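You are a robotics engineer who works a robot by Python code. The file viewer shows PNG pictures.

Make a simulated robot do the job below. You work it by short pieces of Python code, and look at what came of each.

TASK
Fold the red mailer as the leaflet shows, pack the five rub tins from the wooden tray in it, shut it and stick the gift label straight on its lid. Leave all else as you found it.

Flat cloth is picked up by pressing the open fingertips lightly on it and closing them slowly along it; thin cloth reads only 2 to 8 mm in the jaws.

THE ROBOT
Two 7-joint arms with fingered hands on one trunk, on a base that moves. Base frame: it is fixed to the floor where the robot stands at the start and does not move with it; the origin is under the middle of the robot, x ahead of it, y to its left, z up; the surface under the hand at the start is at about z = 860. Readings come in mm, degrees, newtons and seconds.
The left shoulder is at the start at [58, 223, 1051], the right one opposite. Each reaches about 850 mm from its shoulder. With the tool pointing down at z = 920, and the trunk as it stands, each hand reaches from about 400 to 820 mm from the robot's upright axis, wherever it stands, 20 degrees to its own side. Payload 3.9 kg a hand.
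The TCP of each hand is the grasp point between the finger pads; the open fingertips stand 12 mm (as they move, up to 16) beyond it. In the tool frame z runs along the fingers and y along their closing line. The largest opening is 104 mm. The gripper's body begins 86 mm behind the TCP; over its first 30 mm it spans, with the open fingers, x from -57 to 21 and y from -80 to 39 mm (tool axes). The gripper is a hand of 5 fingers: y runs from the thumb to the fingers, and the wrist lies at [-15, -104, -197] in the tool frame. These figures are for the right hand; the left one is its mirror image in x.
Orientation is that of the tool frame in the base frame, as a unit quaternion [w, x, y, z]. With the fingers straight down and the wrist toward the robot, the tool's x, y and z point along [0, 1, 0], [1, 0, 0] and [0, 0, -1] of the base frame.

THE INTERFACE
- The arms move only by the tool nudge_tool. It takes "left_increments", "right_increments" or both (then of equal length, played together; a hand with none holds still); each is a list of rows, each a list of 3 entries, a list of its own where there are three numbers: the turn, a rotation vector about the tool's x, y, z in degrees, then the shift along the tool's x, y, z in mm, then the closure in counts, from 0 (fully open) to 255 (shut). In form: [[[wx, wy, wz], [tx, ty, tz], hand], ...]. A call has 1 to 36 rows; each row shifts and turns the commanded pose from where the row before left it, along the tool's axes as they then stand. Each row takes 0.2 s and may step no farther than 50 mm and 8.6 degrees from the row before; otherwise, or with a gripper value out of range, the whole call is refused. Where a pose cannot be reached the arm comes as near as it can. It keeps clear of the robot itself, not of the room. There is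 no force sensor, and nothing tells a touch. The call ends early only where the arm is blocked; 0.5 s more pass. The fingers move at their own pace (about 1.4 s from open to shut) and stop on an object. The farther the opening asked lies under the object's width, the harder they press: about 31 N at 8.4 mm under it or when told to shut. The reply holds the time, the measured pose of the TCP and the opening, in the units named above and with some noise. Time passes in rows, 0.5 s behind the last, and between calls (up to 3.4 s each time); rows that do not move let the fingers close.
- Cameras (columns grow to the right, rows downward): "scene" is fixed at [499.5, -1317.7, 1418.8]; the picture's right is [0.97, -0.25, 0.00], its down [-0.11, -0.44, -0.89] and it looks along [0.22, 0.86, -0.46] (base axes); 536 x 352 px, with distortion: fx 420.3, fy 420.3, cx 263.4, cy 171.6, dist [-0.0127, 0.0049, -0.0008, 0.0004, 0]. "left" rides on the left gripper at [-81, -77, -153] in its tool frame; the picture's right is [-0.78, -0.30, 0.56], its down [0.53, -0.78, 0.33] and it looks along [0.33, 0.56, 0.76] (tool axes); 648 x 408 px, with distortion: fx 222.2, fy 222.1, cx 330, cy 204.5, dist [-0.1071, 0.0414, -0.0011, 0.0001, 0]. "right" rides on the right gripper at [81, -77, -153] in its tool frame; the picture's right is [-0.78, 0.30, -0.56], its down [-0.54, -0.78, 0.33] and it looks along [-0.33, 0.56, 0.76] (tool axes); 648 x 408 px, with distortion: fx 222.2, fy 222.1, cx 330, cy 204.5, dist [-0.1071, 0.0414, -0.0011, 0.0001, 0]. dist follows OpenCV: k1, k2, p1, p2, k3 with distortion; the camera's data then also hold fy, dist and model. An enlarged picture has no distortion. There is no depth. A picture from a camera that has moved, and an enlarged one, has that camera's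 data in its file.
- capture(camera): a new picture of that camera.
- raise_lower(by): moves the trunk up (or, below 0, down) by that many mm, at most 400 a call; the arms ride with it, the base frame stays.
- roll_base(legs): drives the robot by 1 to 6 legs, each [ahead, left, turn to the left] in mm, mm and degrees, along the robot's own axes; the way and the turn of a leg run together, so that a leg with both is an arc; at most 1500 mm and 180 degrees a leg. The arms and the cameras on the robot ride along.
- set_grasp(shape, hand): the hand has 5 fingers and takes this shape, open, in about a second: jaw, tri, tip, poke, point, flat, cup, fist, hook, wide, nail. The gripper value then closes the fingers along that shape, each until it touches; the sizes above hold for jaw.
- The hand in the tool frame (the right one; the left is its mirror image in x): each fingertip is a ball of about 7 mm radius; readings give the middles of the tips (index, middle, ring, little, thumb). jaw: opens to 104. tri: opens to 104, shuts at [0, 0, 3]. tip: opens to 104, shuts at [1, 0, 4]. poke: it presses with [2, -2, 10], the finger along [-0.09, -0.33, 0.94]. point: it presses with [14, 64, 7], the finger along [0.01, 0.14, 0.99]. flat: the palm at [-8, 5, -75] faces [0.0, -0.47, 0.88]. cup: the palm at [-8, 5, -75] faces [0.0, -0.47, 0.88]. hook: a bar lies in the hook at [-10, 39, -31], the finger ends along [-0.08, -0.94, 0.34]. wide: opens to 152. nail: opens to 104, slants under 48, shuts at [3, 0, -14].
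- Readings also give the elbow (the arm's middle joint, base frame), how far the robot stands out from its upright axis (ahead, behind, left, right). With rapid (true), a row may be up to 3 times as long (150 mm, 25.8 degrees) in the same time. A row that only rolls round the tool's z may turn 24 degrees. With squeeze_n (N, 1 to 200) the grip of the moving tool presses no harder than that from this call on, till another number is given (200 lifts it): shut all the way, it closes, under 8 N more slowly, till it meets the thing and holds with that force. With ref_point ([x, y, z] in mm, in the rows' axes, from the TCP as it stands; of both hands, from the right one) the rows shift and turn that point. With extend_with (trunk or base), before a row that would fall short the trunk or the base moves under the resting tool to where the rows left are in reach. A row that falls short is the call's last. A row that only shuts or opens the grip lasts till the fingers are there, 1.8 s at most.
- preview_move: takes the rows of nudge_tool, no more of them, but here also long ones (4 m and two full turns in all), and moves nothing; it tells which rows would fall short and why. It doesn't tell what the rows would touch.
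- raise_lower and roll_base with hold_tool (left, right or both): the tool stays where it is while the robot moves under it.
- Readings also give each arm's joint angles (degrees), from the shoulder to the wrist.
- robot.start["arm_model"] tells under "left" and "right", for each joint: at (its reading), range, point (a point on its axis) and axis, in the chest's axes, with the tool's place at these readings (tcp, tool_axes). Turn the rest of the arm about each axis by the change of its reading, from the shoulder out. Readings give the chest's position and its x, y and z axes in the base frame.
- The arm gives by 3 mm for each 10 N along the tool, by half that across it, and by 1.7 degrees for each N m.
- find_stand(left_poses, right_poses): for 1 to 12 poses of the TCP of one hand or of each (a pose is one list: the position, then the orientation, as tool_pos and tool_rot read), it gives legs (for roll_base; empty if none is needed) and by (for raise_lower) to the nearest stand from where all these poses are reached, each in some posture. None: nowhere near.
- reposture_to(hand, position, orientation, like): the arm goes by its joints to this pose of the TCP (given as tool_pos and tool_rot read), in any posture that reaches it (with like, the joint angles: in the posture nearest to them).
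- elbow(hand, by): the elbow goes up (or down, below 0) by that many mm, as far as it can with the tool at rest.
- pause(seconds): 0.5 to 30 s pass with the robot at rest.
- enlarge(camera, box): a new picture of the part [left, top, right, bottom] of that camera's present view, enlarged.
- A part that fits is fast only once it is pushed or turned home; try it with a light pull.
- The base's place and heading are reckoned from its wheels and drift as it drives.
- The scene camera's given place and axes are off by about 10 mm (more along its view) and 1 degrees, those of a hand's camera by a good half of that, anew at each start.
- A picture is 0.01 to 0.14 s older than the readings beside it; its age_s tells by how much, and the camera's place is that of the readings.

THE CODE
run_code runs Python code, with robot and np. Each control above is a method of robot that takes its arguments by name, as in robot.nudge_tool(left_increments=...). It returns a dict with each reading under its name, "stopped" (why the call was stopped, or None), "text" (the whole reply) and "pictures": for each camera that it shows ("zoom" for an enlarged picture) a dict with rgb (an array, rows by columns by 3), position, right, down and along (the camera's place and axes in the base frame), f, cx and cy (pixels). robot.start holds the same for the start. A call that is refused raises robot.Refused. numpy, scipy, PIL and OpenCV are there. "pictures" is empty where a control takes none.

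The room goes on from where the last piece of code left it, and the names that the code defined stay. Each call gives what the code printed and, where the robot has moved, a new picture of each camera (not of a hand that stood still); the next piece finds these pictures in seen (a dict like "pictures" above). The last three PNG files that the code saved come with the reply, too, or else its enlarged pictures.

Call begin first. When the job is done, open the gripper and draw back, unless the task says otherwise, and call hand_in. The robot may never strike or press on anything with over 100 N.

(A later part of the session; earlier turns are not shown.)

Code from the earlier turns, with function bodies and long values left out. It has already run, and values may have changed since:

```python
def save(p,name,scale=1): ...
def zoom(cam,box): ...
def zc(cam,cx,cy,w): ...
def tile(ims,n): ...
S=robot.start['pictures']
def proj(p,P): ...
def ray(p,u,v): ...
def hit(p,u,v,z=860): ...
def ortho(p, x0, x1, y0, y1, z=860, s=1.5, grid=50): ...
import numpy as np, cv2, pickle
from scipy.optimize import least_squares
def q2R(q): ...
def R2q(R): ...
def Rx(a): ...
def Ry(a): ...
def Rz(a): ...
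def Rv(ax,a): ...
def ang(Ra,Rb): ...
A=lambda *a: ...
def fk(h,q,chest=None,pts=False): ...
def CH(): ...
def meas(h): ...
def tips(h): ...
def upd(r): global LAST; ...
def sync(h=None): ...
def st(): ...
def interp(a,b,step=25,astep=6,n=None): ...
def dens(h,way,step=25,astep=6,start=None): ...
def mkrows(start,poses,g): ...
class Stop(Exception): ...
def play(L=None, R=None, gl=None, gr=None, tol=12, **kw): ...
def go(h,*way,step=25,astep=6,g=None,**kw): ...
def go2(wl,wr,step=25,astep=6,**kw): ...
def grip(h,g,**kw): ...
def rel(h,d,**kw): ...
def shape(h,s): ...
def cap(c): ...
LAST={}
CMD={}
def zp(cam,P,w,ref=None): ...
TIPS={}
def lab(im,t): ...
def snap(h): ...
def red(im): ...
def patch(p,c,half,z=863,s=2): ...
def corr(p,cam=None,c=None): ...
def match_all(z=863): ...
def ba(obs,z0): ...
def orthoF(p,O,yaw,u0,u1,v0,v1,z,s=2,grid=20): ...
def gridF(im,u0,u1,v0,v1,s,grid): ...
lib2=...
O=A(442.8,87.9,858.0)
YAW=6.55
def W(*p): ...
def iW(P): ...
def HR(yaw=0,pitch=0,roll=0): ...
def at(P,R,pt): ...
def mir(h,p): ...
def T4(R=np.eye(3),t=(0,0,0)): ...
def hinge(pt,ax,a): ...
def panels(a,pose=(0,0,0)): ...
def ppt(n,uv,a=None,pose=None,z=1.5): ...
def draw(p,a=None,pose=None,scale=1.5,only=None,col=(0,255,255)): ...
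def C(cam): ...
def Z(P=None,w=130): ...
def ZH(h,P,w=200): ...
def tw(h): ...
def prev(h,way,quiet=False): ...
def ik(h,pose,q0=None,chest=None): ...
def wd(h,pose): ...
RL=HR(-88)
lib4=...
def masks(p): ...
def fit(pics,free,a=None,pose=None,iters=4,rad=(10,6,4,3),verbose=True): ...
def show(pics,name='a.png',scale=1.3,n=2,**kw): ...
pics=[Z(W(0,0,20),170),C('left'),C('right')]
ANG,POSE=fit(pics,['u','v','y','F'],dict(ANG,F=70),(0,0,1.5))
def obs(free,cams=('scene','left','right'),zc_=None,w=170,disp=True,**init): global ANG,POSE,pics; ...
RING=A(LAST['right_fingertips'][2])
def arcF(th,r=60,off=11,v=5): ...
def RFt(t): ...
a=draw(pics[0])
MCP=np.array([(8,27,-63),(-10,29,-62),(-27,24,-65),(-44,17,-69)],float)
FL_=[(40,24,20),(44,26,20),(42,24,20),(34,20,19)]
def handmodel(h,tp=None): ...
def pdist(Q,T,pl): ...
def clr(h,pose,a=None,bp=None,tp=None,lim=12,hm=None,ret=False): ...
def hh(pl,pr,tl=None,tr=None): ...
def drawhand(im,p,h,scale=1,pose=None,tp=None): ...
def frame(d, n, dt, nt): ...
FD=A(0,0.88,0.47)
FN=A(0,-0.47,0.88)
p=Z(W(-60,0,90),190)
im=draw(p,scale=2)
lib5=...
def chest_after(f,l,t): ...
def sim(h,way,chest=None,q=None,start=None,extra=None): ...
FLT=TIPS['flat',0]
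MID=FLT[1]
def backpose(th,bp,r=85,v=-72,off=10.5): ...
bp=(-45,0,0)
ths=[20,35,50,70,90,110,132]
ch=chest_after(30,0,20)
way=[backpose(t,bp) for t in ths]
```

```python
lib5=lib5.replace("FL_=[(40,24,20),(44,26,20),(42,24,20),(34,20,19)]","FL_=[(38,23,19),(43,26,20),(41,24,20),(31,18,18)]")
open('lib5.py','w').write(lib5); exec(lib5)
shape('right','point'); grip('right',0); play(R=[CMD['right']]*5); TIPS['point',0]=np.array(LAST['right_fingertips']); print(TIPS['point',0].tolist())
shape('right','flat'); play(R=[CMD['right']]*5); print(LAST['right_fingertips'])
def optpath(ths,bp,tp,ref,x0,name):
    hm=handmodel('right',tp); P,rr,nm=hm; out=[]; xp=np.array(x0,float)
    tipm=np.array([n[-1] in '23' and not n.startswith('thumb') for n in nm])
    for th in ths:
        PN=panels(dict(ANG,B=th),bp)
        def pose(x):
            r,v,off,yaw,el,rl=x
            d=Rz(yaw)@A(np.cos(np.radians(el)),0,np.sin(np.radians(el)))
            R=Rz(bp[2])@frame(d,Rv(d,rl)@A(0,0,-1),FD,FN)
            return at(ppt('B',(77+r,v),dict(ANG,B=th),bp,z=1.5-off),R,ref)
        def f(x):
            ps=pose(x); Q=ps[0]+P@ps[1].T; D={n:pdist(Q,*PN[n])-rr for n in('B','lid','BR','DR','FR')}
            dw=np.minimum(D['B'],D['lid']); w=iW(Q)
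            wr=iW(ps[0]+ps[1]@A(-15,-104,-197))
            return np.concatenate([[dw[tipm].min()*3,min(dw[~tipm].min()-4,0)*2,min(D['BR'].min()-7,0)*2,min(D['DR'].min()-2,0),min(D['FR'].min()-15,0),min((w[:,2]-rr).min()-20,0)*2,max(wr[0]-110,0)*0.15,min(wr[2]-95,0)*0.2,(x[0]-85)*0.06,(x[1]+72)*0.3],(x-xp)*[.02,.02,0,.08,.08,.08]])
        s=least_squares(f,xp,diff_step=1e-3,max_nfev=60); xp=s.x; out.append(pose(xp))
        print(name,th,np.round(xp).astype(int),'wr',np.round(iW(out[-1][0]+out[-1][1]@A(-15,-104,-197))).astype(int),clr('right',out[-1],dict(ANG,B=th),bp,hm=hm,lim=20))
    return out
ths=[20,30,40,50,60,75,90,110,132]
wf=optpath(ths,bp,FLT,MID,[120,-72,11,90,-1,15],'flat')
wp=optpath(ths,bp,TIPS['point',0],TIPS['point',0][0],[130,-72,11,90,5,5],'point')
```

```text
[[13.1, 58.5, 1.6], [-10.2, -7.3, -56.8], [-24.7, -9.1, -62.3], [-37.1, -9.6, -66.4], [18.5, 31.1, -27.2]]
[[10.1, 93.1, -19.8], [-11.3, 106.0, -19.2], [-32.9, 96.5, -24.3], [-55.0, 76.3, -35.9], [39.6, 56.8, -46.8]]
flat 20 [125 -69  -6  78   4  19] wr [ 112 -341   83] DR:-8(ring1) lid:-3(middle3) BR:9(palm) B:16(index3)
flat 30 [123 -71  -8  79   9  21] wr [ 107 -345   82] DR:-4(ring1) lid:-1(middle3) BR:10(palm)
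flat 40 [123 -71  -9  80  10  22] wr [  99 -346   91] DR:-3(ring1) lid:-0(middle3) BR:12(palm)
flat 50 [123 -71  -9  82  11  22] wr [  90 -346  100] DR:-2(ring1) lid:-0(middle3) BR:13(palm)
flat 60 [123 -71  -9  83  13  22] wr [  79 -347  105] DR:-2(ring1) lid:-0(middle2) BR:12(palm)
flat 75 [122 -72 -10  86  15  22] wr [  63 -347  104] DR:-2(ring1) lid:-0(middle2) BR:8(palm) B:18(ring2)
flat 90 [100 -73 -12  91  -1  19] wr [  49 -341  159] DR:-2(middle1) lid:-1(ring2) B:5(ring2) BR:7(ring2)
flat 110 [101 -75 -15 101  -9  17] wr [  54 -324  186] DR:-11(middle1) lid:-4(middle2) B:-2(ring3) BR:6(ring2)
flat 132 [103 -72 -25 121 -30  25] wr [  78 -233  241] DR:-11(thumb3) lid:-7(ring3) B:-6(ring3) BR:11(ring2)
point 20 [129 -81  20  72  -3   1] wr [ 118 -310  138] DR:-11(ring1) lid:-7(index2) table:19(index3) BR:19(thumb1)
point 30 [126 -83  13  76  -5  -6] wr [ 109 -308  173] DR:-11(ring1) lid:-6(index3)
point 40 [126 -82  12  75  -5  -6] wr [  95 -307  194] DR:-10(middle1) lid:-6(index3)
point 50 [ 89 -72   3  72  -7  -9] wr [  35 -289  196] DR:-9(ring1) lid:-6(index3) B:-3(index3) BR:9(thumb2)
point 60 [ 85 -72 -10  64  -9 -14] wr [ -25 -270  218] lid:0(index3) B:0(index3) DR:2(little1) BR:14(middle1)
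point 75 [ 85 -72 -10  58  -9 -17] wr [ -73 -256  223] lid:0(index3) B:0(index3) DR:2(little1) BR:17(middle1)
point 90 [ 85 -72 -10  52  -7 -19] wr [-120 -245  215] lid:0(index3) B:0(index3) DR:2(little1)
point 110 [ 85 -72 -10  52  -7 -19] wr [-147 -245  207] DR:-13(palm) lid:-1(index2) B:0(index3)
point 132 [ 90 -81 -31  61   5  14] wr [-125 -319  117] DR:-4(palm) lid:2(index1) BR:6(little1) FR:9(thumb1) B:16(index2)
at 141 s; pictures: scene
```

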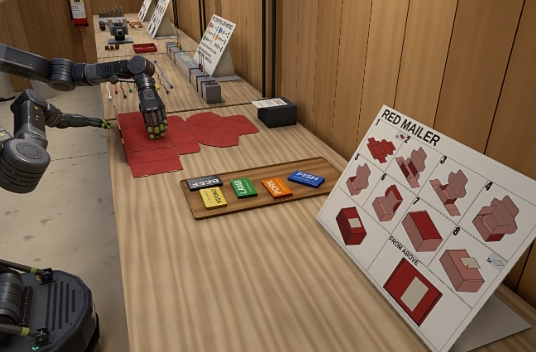

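```python
def sdist(Q,T,pl,side=-1):
    q=(Q-T[:3,3])@T[:3,:3]; c=pl[:,:2]; a=c; b=np.roll(c,-1,0); e=b-a
    t=np.clip(((q[:,None,:2]-a)*e).sum(-1)/(e*e).sum(-1),0,1); d2=np.linalg.norm(q[:,None,:2]-(a+t[...,None]*e),axis=-1).min(1)
    y=q[:,1:2]; x=q[:,0:1]
    cr=((a[:,1]>y)!=(b[:,1]>y))&(x<(b[:,0]-a[:,0])*(y-a[:,1])/np.where(e[:,1]==0,1e-9,e[:,1])+a[:,0])
    ins=cr.sum(1)%2==1; hgt=side*(q[:,2]-1.5)
    return np.where(hgt>=0,np.hypot(np.where(ins,0,d2),hgt),np.where(ins,np.maximum(hgt,-d2),d2))-1.5
def optpath(ths,bp,tp,ref,x0,name,umax=120):
    hm=handmodel('right',tp); P,rr,nm=hm; out=[]; xp=np.array(x0,float); X=[]
    tipm=np.array([n[-1] in '23' and not n.startswith('thumb') for n in nm])
    for th in ths:
        PN=panels(dict(ANG,B=th),bp); Tb=PN['B'][0]
        def pose(x):
            r,v,off,yaw,el,rl=x
            d=Rz(yaw)@A(np.cos(np.radians(el)),0,np.sin(np.radians(el)))
            R=Rz(bp[2])@frame(d,Rv(d,rl)@A(0,0,-1),FD,FN)
            return at(Tb[:3,:3]@A(77+r,v,1.5-off)+Tb[:3,3],R,ref)
        def f(x):
            ps=pose(x); Q=ps[0]+P@ps[1].T; D={n:sdist(Q,*PN[n])-rr for n in('BR','DR')}
            dw=sdist(Q,Tb,np.array([[77,-110,0],[160,-110,0],[310,-102,0],[310,102,0],[77,110,0.]]))-rr; w=iW(Q)
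            wr=iW(ps[0]+ps[1]@A(-15,-104,-197))
            return np.concatenate([[dw[tipm].min()*3,min(dw[~tipm].min()-4,0)*2,min(D['BR'].min()-6,0)*2,min(D['DR'].min()-1,0),min((w[:,2]-rr).min()-20,0)*2,max(wr[0]-umax,0)*0.1,min(wr[2]-95,0)*0.2,(x[0]-85)*0.06,(x[1]+75)*0.3,(x[2]-11)*0.1],(x-xp)*[.02,.02,0,.08,.08,.08]])
        s=least_squares(f,xp,jac=lambda x:np.stack([(f(x+e*.5)-f(x-e*.5)) for e in np.eye(6)],1),max_nfev=60); xp=s.x; out.append(pose(xp)); X.append(xp)
        print(name,th,np.round(xp).astype(int),'wr',np.round(iW(out[-1][0]+out[-1][1]@A(-15,-104,-197))).astype(int),clr('right',out[-1],dict(ANG,B=th),bp,hm=hm,lim=22))
    return out
wf=optpath(ths,bp,FLT,MID,[120,-72,13,90,-1,15],'flat')
wp=optpath(ths,bp,TIPS['point',0],TIPS['point',0][0],[130,-72,20,90,5,5],'point')
```

```text
flat 20 [150 -74  18  84   0 -10] wr [ 144 -341   94] DR:-4(thumb3) lid:2(index2) BR:8(thumb3) B:10(thumb3) table:19(thumb3)
flat 30 [148 -73  15  86   5 -22] wr [ 130 -344   96] DR:-2(index1) lid:1(index2) BR:6(thumb3) B:9(thumb3) table:20(camera)
flat 40 [131 -75  13  95   0 -40] wr [ 130 -346  124] DR:-0(index1) lid:0(middle2) BR:6(thumb3) B:18(thumb3) table:20(camera)
flat 50 [104 -75  11 102  -4 -49] wr [ 122 -343  135] lid:0(middle2) DR:0(middle2) B:4(index2) BR:6(thumb3) table:20(camera)
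flat 60 [103 -75  10 106  -6 -55] wr [ 121 -342  149] lid:0(middle2) DR:1(middle2) B:4(index2) BR:6(index2)
flat 75 [ 87 -75  10 113  -7 -65] wr [ 121 -337  147] lid:0(middle3) B:1(middle3) DR:5(middle2) BR:6(index2) table:20(camera)
flat 90 [ 85 -75  10 118  -8 -67] wr [ 118 -332  151] lid:0(middle3) B:0(middle3) BR:6(index2) DR:8(middle2)
flat 110 [ 84 -75  10 125  -9 -69] wr [ 118 -321  150] B:0(index3) lid:0(middle3) BR:6(thumb3) DR:12(middle2) table:20(camera)
flat 132 [ 85 -75  14 130 -16 -71] wr [ 109 -302  169] B:0(index3) lid:4(middle3) BR:6(thumb3) DR:14(index3)
point 20 [240 -81  33  65  10   3] wr [ 191 -322  105] T:-2(index2) DR:-1(thumb1) lid:1(index1)
point 30 [236 -81  32  65  14   1] wr [ 174 -324  127] T:-1(index2) DR:-1(thumb1) lid:1(index1)
point 40 [229 -80  32  68  17   1] wr [ 160 -328  148] DR:-0(thumb1) T:1(index2) lid:1(index1)
point 50 [216 -77  32  72  16   3] wr [ 150 -330  175] DR:0(palm) lid:1(index1) T:4(index1)
point 60 [209 -76  28  78  17   1] wr [ 134 -332  194] DR:0(palm) lid:1(index1) T:4(index1)
point 75 [100 -75  17  89  21  -1] wr [  97 -332  103] DR:1(thumb3) lid:2(index2) BR:6(thumb3) B:8(thumb3)
point 90 [ 93 -76  10 102  17   2] wr [ 123 -320  118] lid:0(index3) DR:2(thumb3) B:4(index3) BR:6(thumb3)
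point 110 [ 87 -75  10 105  15   3] wr [ 111 -311  119] lid:0(index3) B:1(index3) DR:6(thumb3) BR:6(thumb3)
point 132 [ 85 -75  10 110  11   4] wr [  99 -300  122] lid:0(index3) B:0(index3) BR:6(thumb2) DR:10(thumb3)
at 141 s; pictures: none, as the robot has not moved
```

```python
go('right',at(W(-140,-60,100),HR(50,5),MID),at(W(-60,-260,150),HR(60,10),MID))
go('left',(W(27,20,40),RL),(W(10,40,150),RL),(W(-40,130,190),HR(-30,0,0)))
REF=[zoom('scene',[150,130,350,260]),C('right'),C('left')]
obs(['u','v','y','F'],disp=False)
P0=POSE
r=upd(robot.roll_base(legs=[[45,-10,20]])); print(r['stopped'],LAST['robot x, y, heading']); sync()
obs(['u','v','y'],('left','right'),disp=False); P1=POSE
obs(['u','v','y'],('scene',),disp=False)
print(P0,P1,POSE); st()
show([Z(),C('left'),C('right')],pose=P1,scale=1.2)
```

```text
fit {'u': '5.6(0.1)', 'v': '-0.6(0.2)', 'y': '0.2(0.0)', 'F': '88.0(0.4)'} n 732 med 1.07
None [-40.6, 15.8, 27.0]
fit {'u': '8.9(0.1)', 'v': '-0.9(0.2)', 'y': '0.2(0.0)'} n 490 med 1.28
fit {'u': '5.9(0.1)', 'v': '-2.6(0.3)', 'y': '0.2(0.0)'} n 272 med 0.41
(np.float64(5.623587715721018), np.float64(-0.5780898321771849), np.float64(0.23843770688942473)) (np.float64(8.909203754625235), np.float64(-0.9207053913070286), np.float64(0.21302475624248224)) (np.float64(5.8807690786549704), np.float64(-2.6153696095765553), np.float64(0.22669995451033534))
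left pos [ 336.1  371.2 1049.4] err [0. 0. 0.] aerr 0.0 w 104.1 jaw q [68, 38, -44, 109, 62, -91, 24]
right pos [481.3 -88.3 969.7] err [0. 0. 0.] aerr 0.0 w 0.1 flat q [66, 84, -68, 105, 122, -53, -52]
at 151 s; pictures: scene, right, left, a.png
```

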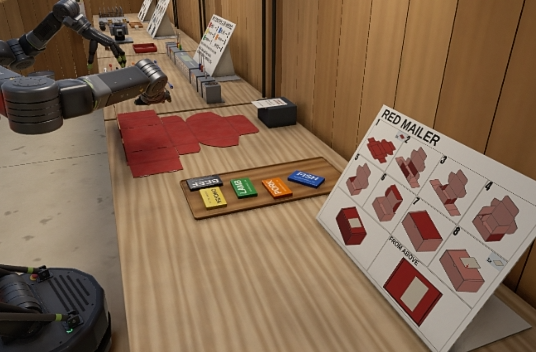

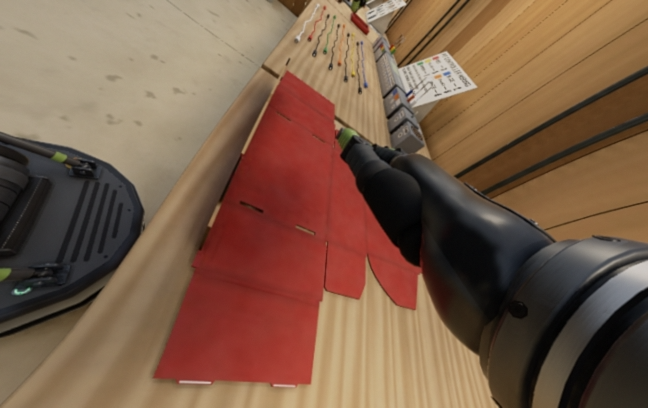

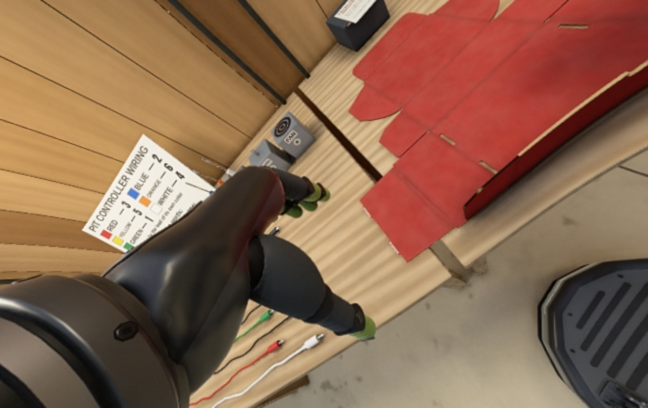

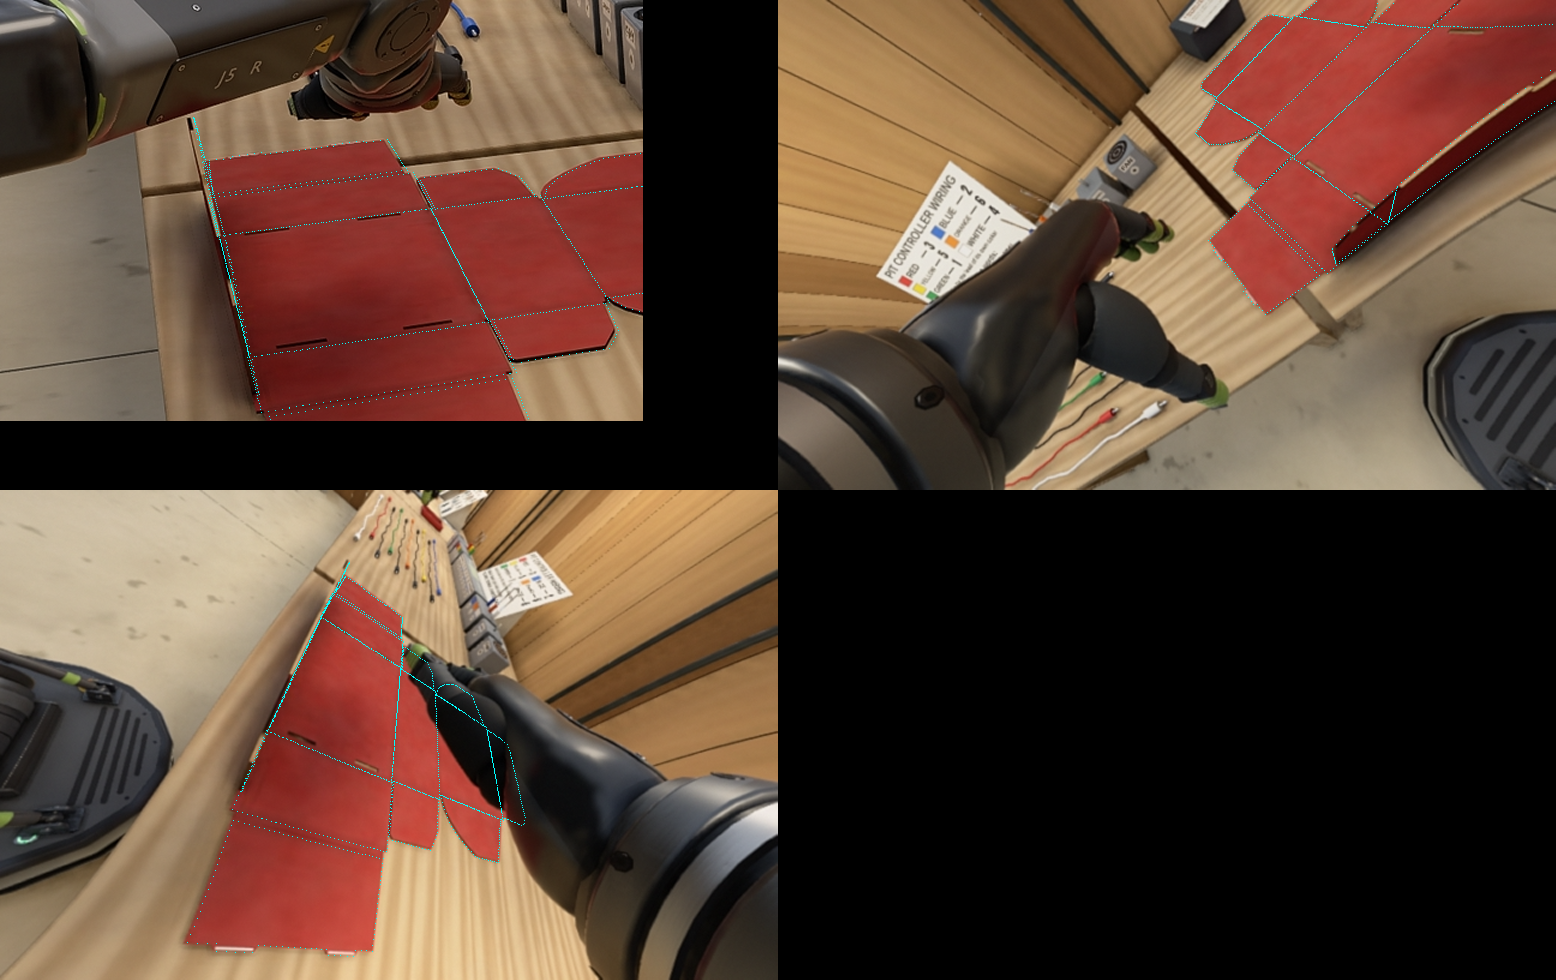

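```python
DRIFT=Rz(YAW)@A(2.5,0.5,0); O=O+DRIFT
_corr=corr
def corr(p,cam=None,c=None):
    q=_corr(p,cam,c)
    if (cam or p['cam'])=='scene': q['position']=q['position']+DRIFT
    return q
SC=corr(S['scene'],'scene'); POSE=(6.0,-1.3,0.2)
go('right',at(W(60,-290,130),HR(70,15),MID))
RP=HR(0,0,-20)
pw=ppt('F',(-77-60,45))
wl=[(pw+A(0,0,90),RP),(pw,RP)]
sim('left',wl+[(W(-114,45,62),RP),(W(-85,45,232),HR(0,-15,-30))])
go('left',wl[0],g=130)
grip('left',130); print(LAST['left_gripper_width'],clr('left',wl[1],lim=30))
go('left',wl[1],step=15); tw('left')
show([Z(),C('left')],scale=1.2)
```

```text
[ 61  11 -54 113  43 -91  63] e 0.0 wd 383 elb [-302  343  162] 
[ 52  14 -60 111  34 -80  61] e 0.0 wd 391 elb [-340  349  118] 
[ 49  17 -61 120  33 -84  64] e 0.0 wd 351 elb [-358  360  109] 
[  69    6  -43  103   63 -102   68] e 0.0 wd 423 elb [-274  330  205] 
51.1 F:18(palm) FL:20(palm)
left tips W [[-40.8, 35.0, 59.3], [-41.4, 51.4, 53.3], [-41.5, 67.0, 51.5], [-38.5, 86.1, 58.4], [-107.5, 42.0, 58.2]] err [-0.83 -1.07 -0.16] aerr 0.4
at 159 s; pictures: scene, right, left, a.png
```

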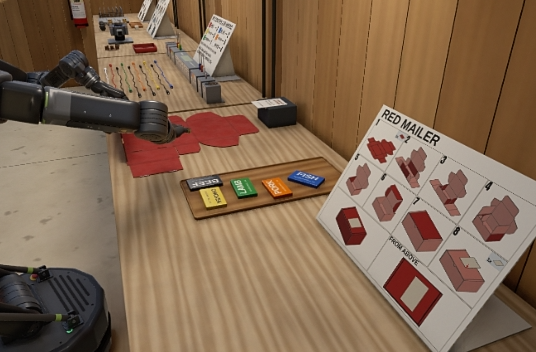

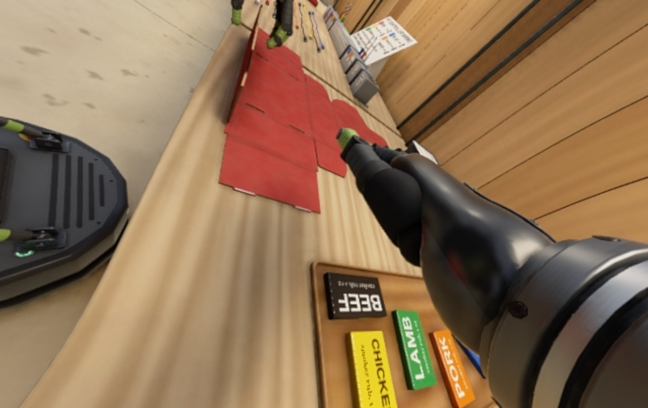

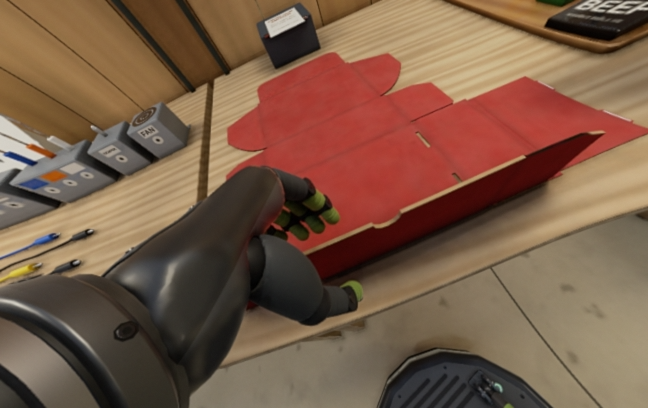

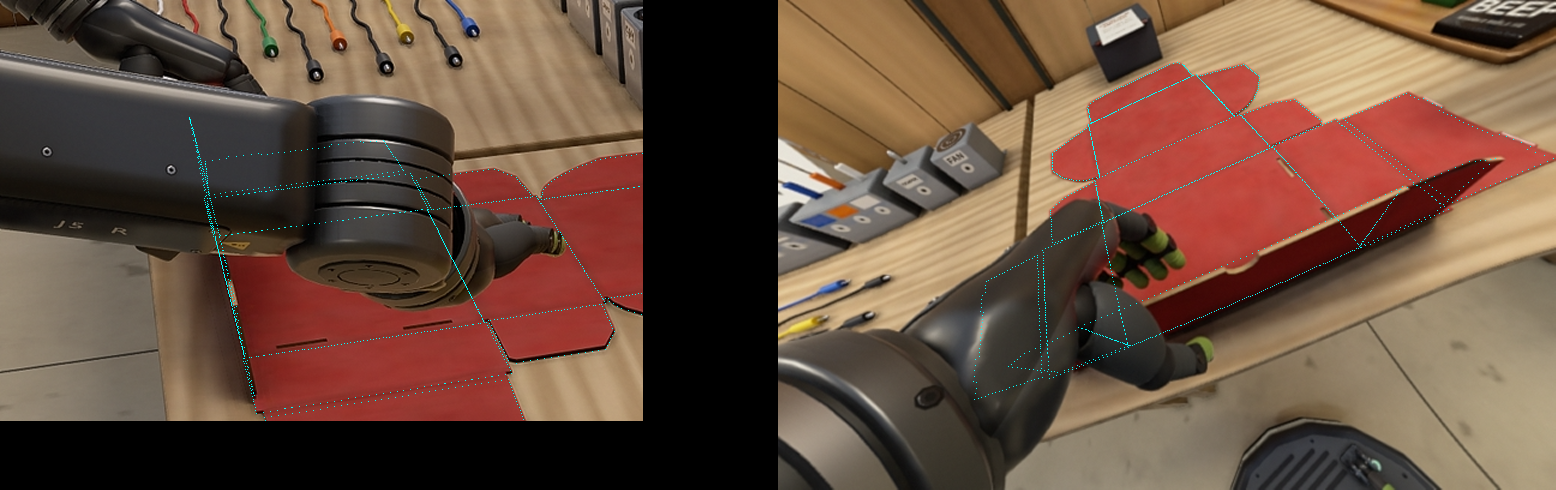

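```python
go('right',at(W(150,-300,120),HR(75,15),MID))
grip('left',255,squeeze_n=20); print(LAST['left_gripper_width']); tw('left')
go('left',(W(-112,45,66),RP),step=10)
go('left',(W(-98,45,150),HR(0,-12,-20)),step=12); tw('left')
a=[C('right'),C('left')]
save(tile([p['rgb'] for p in a],2),'a.png',1.2)
```

```text
0.0
left tips W [[-72.3, 34.9, 60.0], [-70.2, 52.2, 53.9], [-70.0, 69.1, 50.7], [-71.9, 88.1, 57.3], [-83.7, 41.8, 57.7]] err [-0.43 -0.47 -0.56] aerr 0.4
left tips W [[-95.8, 38.2, 146.7], [-95.6, 53.7, 141.6], [-97.7, 70.9, 139.8], [-95.7, 88.8, 147.2], [-108.0, 43.0, 148.4]] err [ 0.47 -0.41 -0.9 ] aerr 0.6
at 166 s; pictures: scene, right, left, a.png
```

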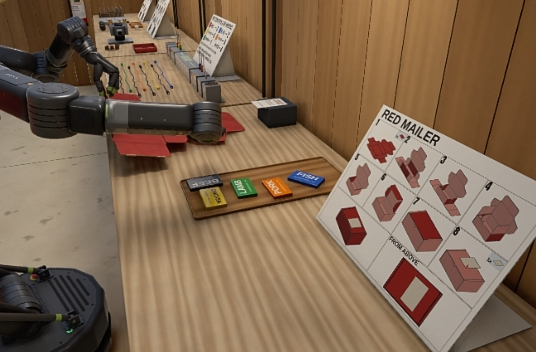

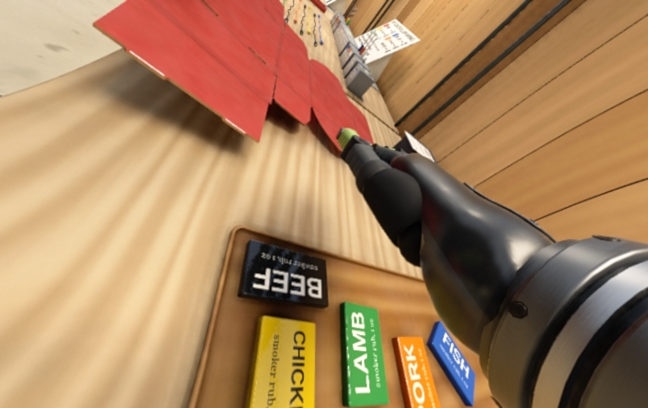

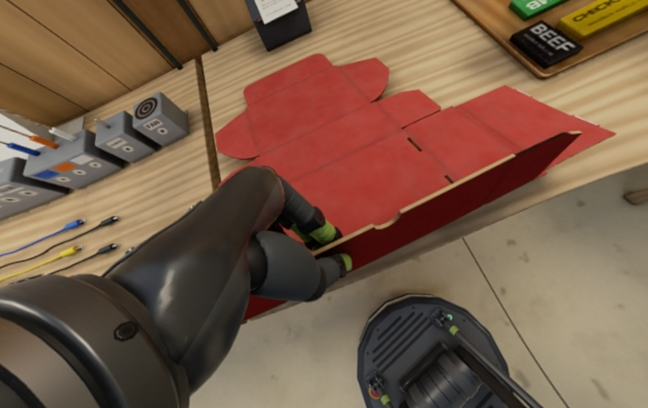

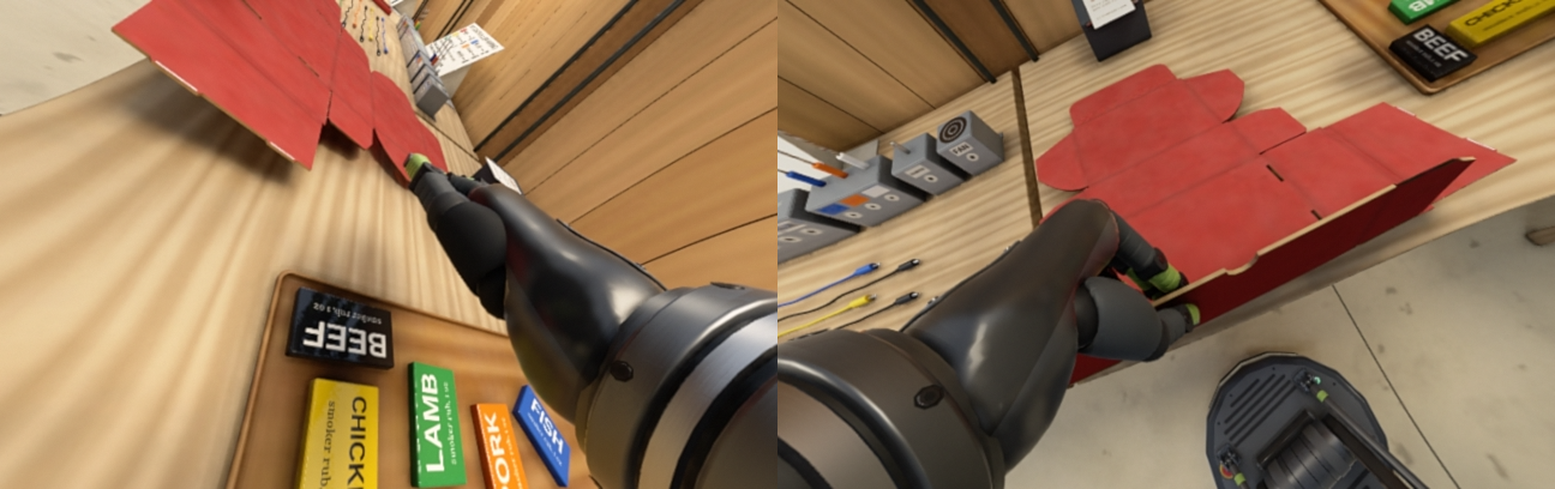

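```python
lib2b=lib2[lib2.index('def panels'):lib2.index('def ppt')].replace("T0=T4(Rz(YAW),O)@T4(Rz(pose[2]),(pose[0],pose[1],0)); out={}","pose=list(pose)+[0]*(6-len(pose)); T0=T4(Rz(YAW),O)@T4(Rz(pose[2])@Ry(pose[4])@Rx(pose[5]),(pose[0],pose[1],pose[3])); out={}")
exec(lib2b)
lib4=lib4.replace("('u','v','y')","tuple('uvyzpr')").replace("'uvy'","'uvyzpr'").replace("pose=list(POSE if pose is None else pose)","pose=list(POSE if pose is None else pose); pose=pose+[0]*(6-len(pose))")
exec(lib4)
def obs(free,cams=('scene','left','right'),zc_=None,w=170,disp=True,rad=(10,6,4,3),**init):
    global ANG,POSE,pics
    pics=[Z(W(POSE[0],POSE[1],40) if zc_ is None else zc_,w) if c=='scene' else C(c) for c in cams]
    a=dict(ANG); pose=list(POSE); pose+=[0]*(6-len(pose))
    for k,v in init.items():
        if k in tuple('uvyzpr'): pose['uvyzpr'.index(k)]=v
        else: a[k]=v
    ANG,POSE=fit(pics,free,a,pose,iters=len(rad),rad=rad)
    if disp: show(pics,scale=1.2)
go('left',(W(-88,45,232),HR(0,-22,-30)),step=12); tw('left')
obs(list('uvyzpr')+['B','lid','T','F'],zc_=W(50,0,80),w=220,rad=(25,15,10,6,4,3),u=-50,v=0,z=135,p=30,B=6,lid=6,T=4)
```

```text
Traceback (most recent call last):
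  File "code31", line 5, in <module>
    exec(lib4)
    ~~~~^^^^^^
  File "<string>", line 16
    if k intuple('uvyzpr'): pp['uvyzpr'.index(k)]=v
         ^^^^^^^
SyntaxError: invalid syntax
at 166 s; pictures: none, as the robot has not moved
```

```python
lib4=lib4.replace("intuple","in tuple"); exec(lib4)
def obs(free,cams=('scene','left','right'),zc_=None,w=170,disp=True,rad=(10,6,4,3),**init):
    global ANG,POSE,pics
    pics=[Z(W(POSE[0],POSE[1],40) if zc_ is None else zc_,w) if c=='scene' else C(c) for c in cams]
    a=dict(ANG); pose=list(POSE); pose+=[0]*(6-len(pose))
    for k,v in init.items():
        if k in tuple('uvyzpr'): pose['uvyzpr'.index(k)]=v
        else: a[k]=v
    ANG,POSE=fit(pics,free,a,pose,iters=len(rad),rad=rad)
    if disp: show(pics,scale=1.2)
go('left',(W(-88,45,232),HR(0,-22,-30)),step=12); tw('left')
obs(list('uvyzpr')+['B','lid','T','F'],zc_=W(50,0,80),w=220,rad=(25,15,10,6,4,3),u=-50,v=0,z=135,p=30,B=6,lid=6,T=4)
```

```text
left tips W [[-85.7, 38.2, 229.4], [-87.9, 52.6, 222.9], [-92.8, 69.9, 218.9], [-89.5, 88.1, 222.6], [-98.2, 42.7, 233.4]] err [ 0.03 -0.25  0.  ] aerr 0.4
fit {'u': '-37.9(0.1)', 'v': '6.6(0.2)', 'y': '6.4(0.0)', 'z': '143.7(0.1)', 'p': '25.7(0.1)', 'r': '-2.9(0.0)', 'B': '3.4(0.3)', 'lid': '2.0(0.3)', 'T': '0.6(0.3)', 'F': '86.4(0.3)'} n 706 med 0.76
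at 168 s; pictures: scene, left, a.png
```

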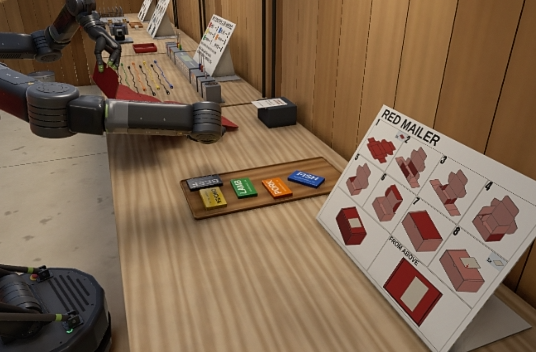

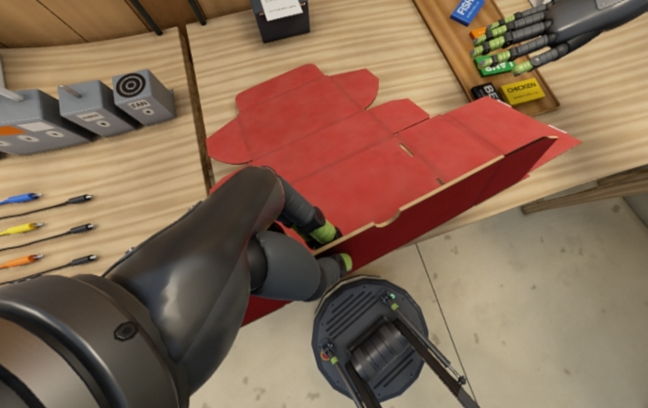

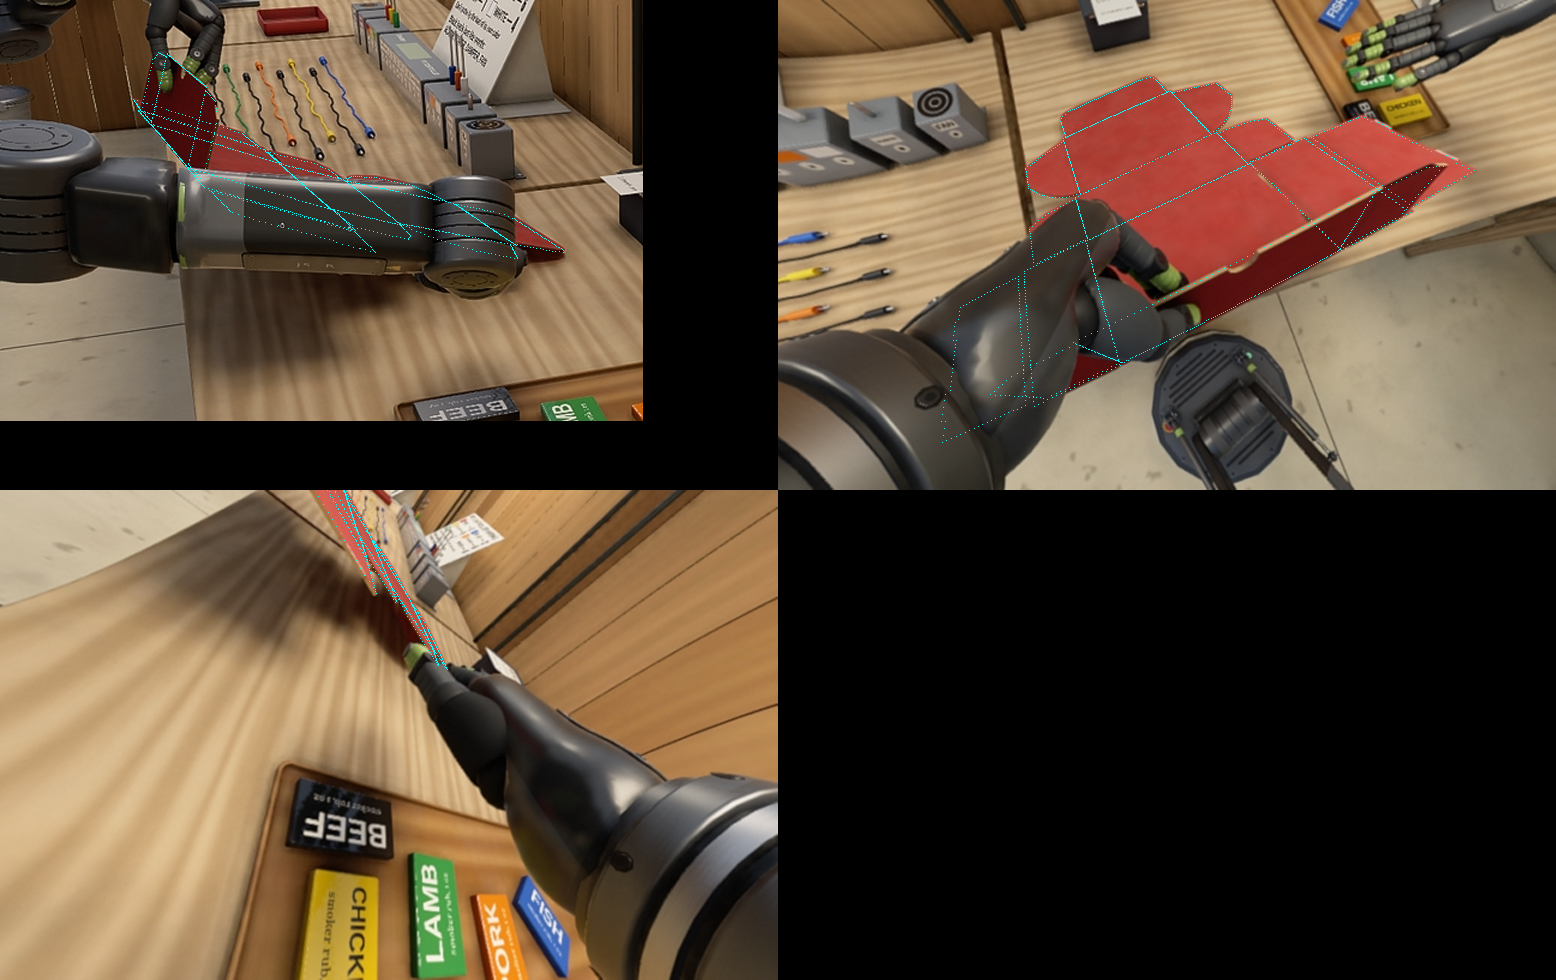

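```python
go('left',(W(-88,40,232),HR(-6,-22,-30)),step=8)
obs(list('uvyzpr')+['B','lid','T','F'],zc_=W(50,0,80),w=220,disp=False,rad=(20,10,6,4,3),y=2)
bp=(-38,0,0)
ths=[20,30,40,50,60,75,90]
wf=optpath(ths,bp,FLT,MID,[145,-74,16,84,0,-10],'flat',umax=110)
pre=[(wf[0][0]+Rz(YAW)@A(-20,-140,40),wf[0][1]),(wf[0][0]+Rz(YAW)@A(-20,-120,0),wf[0][1])]
sim('right',pre+wf,extra=lambda k,w: clr('right',w,lim=25) if k<3 else '')
prev('right',pre+wf)
```

```text
fit {'u': '-40.1(0.1)', 'v': '3.1(0.2)', 'y': '6.4(0.0)', 'z': '141.6(0.1)', 'p': '26.0(0.1)', 'r': '-0.2(0.0)', 'B': '3.2(0.3)', 'lid': '2.5(0.3)', 'T': '0.6(0.3)', 'F': '87.1(0.4)'} n 655 med 0.76
flat 20 [151 -78  16  81   0 -13] wr [ 139 -344   94] DR:-4(thumb3) lid:3(index2) BR:6(thumb3) B:11(thumb3) table:19(thumb3)
flat 30 [150 -74  16  82   4 -24] wr [ 121 -342  101] DR:-1(index1) lid:3(index2) BR:6(thumb3) B:8(thumb3) table:20(camera) R3:20(camera)
flat 40 [146 -73  14  87   4 -34] wr [ 119 -344  114] DR:-0(index1) lid:3(index2) BR:6(thumb3) B:10(thumb3) table:20(camera)
flat 50 [107 -75  13  98  -5 -53] wr [ 113 -344  139] DR:1(middle1) lid:1(middle2) BR:6(thumb2) B:6(index2) table:20(camera)
flat 60 [103 -75  11 102  -5 -59] wr [ 110 -344  144] lid:1(middle2) DR:2(middle2) B:4(index2) BR:6(index2) table:20(camera)
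flat 75 [100 -75  10 109 -10 -65] wr [ 110 -338  170] lid:1(middle3) DR:3(index2) B:4(index2) BR:6(index2)
flat 90 [ 87 -75  10 115 -11 -71] wr [ 111 -332  165] lid:0(middle3) B:1(middle3) BR:6(index2) DR:8(middle2)
[  55   62  -63   38  153  -76 -117] e 0.0 wd 609 elb [-165 -432  224] 
[  53   57  -63   34  154  -75 -120] e 0.0 wd 614 elb [-159 -413  204] table:19(thumb3)
[  55   52  -66   47  151  -59 -112] e 0.0 wd 595 elb [-143 -387  196] DR:-10(ring1) lid:3(middle3) table:19(thumb3)
[  51   56  -60   56  153  -52 -123] e 0.0 wd 576 elb [-159 -408  194] 
[  49   57  -57   59  154  -53 -132] e 0.0 wd 569 elb [-164 -416  196] 
[  50   60  -56   64  148  -55 -148] e 0.0 wd 555 elb [-170 -428  206] 
[  48   60  -53   66  149  -58 -156] e 0.0 wd 551 elb [-173 -431  206] 
[  50   62  -53   69  145  -62 -159] e 0.0 wd 542 elb [-173 -436  216] 
[  50   61  -52   69  145  -66 -168] e 0.0 wd 542 elb [-172 -432  211] 
every row is in reach
at 169 s; pictures: scene, left, 208_zoom.png
```

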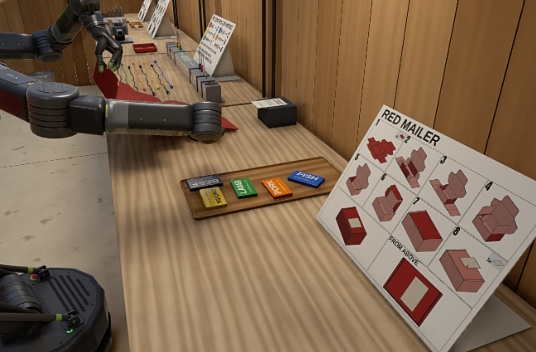

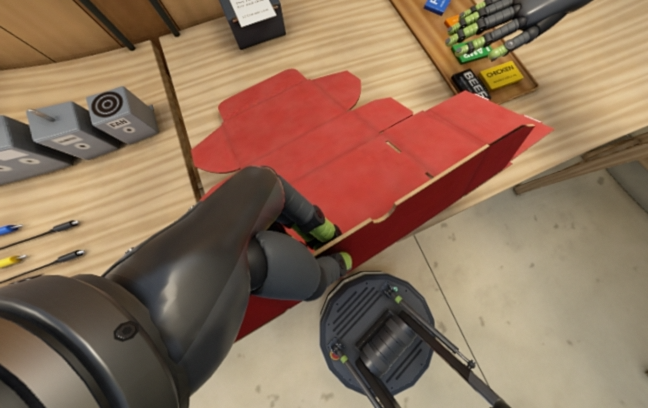

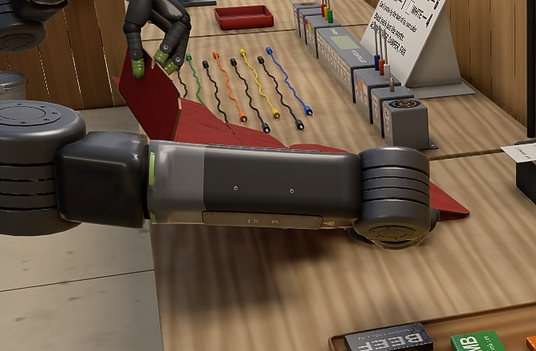

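```python
go('left',(W(-88,82,232),HR(-3,-22,-30)),step=8)
obs(list('uvyzpr')+['B','lid','T','F'],zc_=W(50,0,80),w=220,disp=False,rad=(20,10,6,4,3),y=1,v=40)
w0=(wf[0][0]+Rz(YAW)@A(-45,38,-5),wf[0][1])
pre=[(w0[0]+Rz(YAW)@A(0,-190,60),w0[1]),(w0[0]+Rz(YAW)@A(0,-150,0),w0[1]),(w0[0]+Rz(YAW)@A(0,-70,0),w0[1]),w0]
for w in dens('right',pre,40,20): print(np.round(iW(w[0]+w[1]@MID)),clr('right',w,lim=25))
```

```text
fit {'u': '-44.0(0.1)', 'v': '36.8(0.2)', 'y': '1.0(0.0)', 'z': '145.4(0.1)', 'p': '26.1(0.1)', 'r': '-4.7(0.0)', 'B': '3.3(0.3)', 'lid': '3.1(0.3)', 'T': '0.3(0.3)', 'F': '88.7(0.3)'} n 767 med 0.83
[ 148. -276.  112.] 
[ 145. -253.  103.] 
[ 141. -230.   93.] 
[ 141. -210.   63.] 
[ 141. -190.   33.] table:14(thumb3)
[ 141. -150.   33.] table:14(thumb3)
[ 141. -110.   33.] table:14(thumb3) DR:20(little3)
[141. -75.  33.] DR:13(little3) table:14(thumb3)
[141. -40.  33.] DR:10(little3) table:14(thumb3) lid:17(ring3)
at 171 s; pictures: scene, left, 214_zoom.png
```

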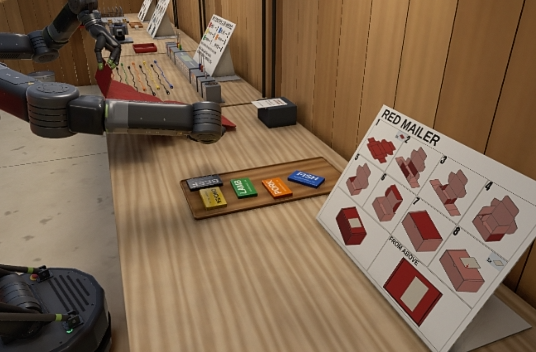

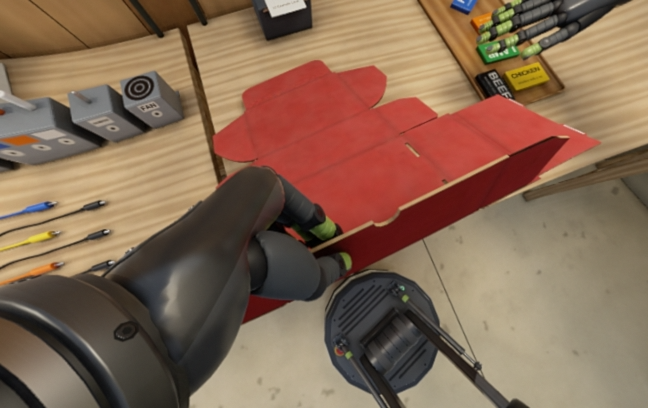

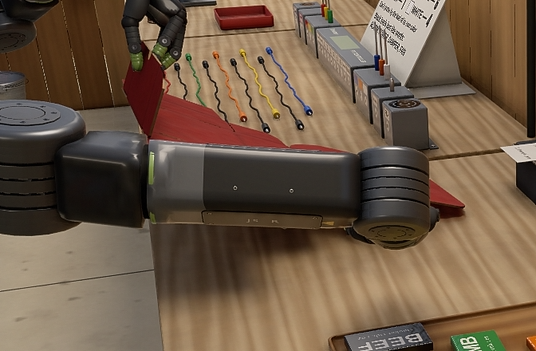

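```python
pre=[(w0[0]+Rz(YAW)@A(0,-160,50),w0[1]),(w0[0]+Rz(YAW)@A(0,-125,3),w0[1]),(w0[0]+Rz(YAW)@A(0,-70,0),w0[1]),w0]
go('right',*pre,step=15); tw('right'); st()
a=[C('left')['rgb'],Z(W(50,0,80),220)['rgb']]
go('left',(W(-104,82,140),HR(0,-8,-22)),(W(-118,82,68),HR(0,7,-20)),step=10); tw('left')
obs(list('uvyzpr')+['B','lid','T','F'],zc_=W(50,0,80),w=220,rad=(20,10,6,4,3),u=-35,v=38,z=16,p=-10,r=0,B=0,lid=0,T=0)
save(tile(a,2),'b.png')
```

```text
right tips W [[121.1, -49.1, 24.0], [144.5, -41.3, 33.0], [163.7, -55.2, 37.7], [181.4, -81.4, 43.2], [86.7, -89.6, 22.8]] err [ 1.44 -0.39 -0.15] aerr 0.2
left pos [ 347.1  158.7 1088.8] err [-1.35 -1.41 -1.2 ] aerr 0.4 w 0.0 jaw q [79, 17, -53, 98, 82, -94, 66]
right pos [594.  -20.2 823. ] err [ 1.44 -0.39 -0.15] aerr 0.2 w 0.1 flat q [40, 54, -47, 67, 135, -50, -100]
left tips W [[-116.6, 75.1, 65.4], [-115.2, 90.7, 60.4], [-115.9, 108.4, 58.5], [-117.6, 126.3, 66.1], [-128.2, 81.0, 64.2]] err [-1.74 -0.19 -0.3 ] aerr 0.2
fit {'u': '-35.1(0.1)', 'v': '41.2(0.2)', 'y': '3.2(0.0)', 'z': '18.5(0.1)', 'p': '-10.8(0.1)', 'r': '-1.7(0.0)', 'B': '-1.4(0.3)', 'lid': '1.2(0.3)', 'T': '0.3(0.3)', 'F': '106.6(5.1)'} n 751 med 0.94
at 180 s; pictures: scene, right, left, a.png, b.png
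```

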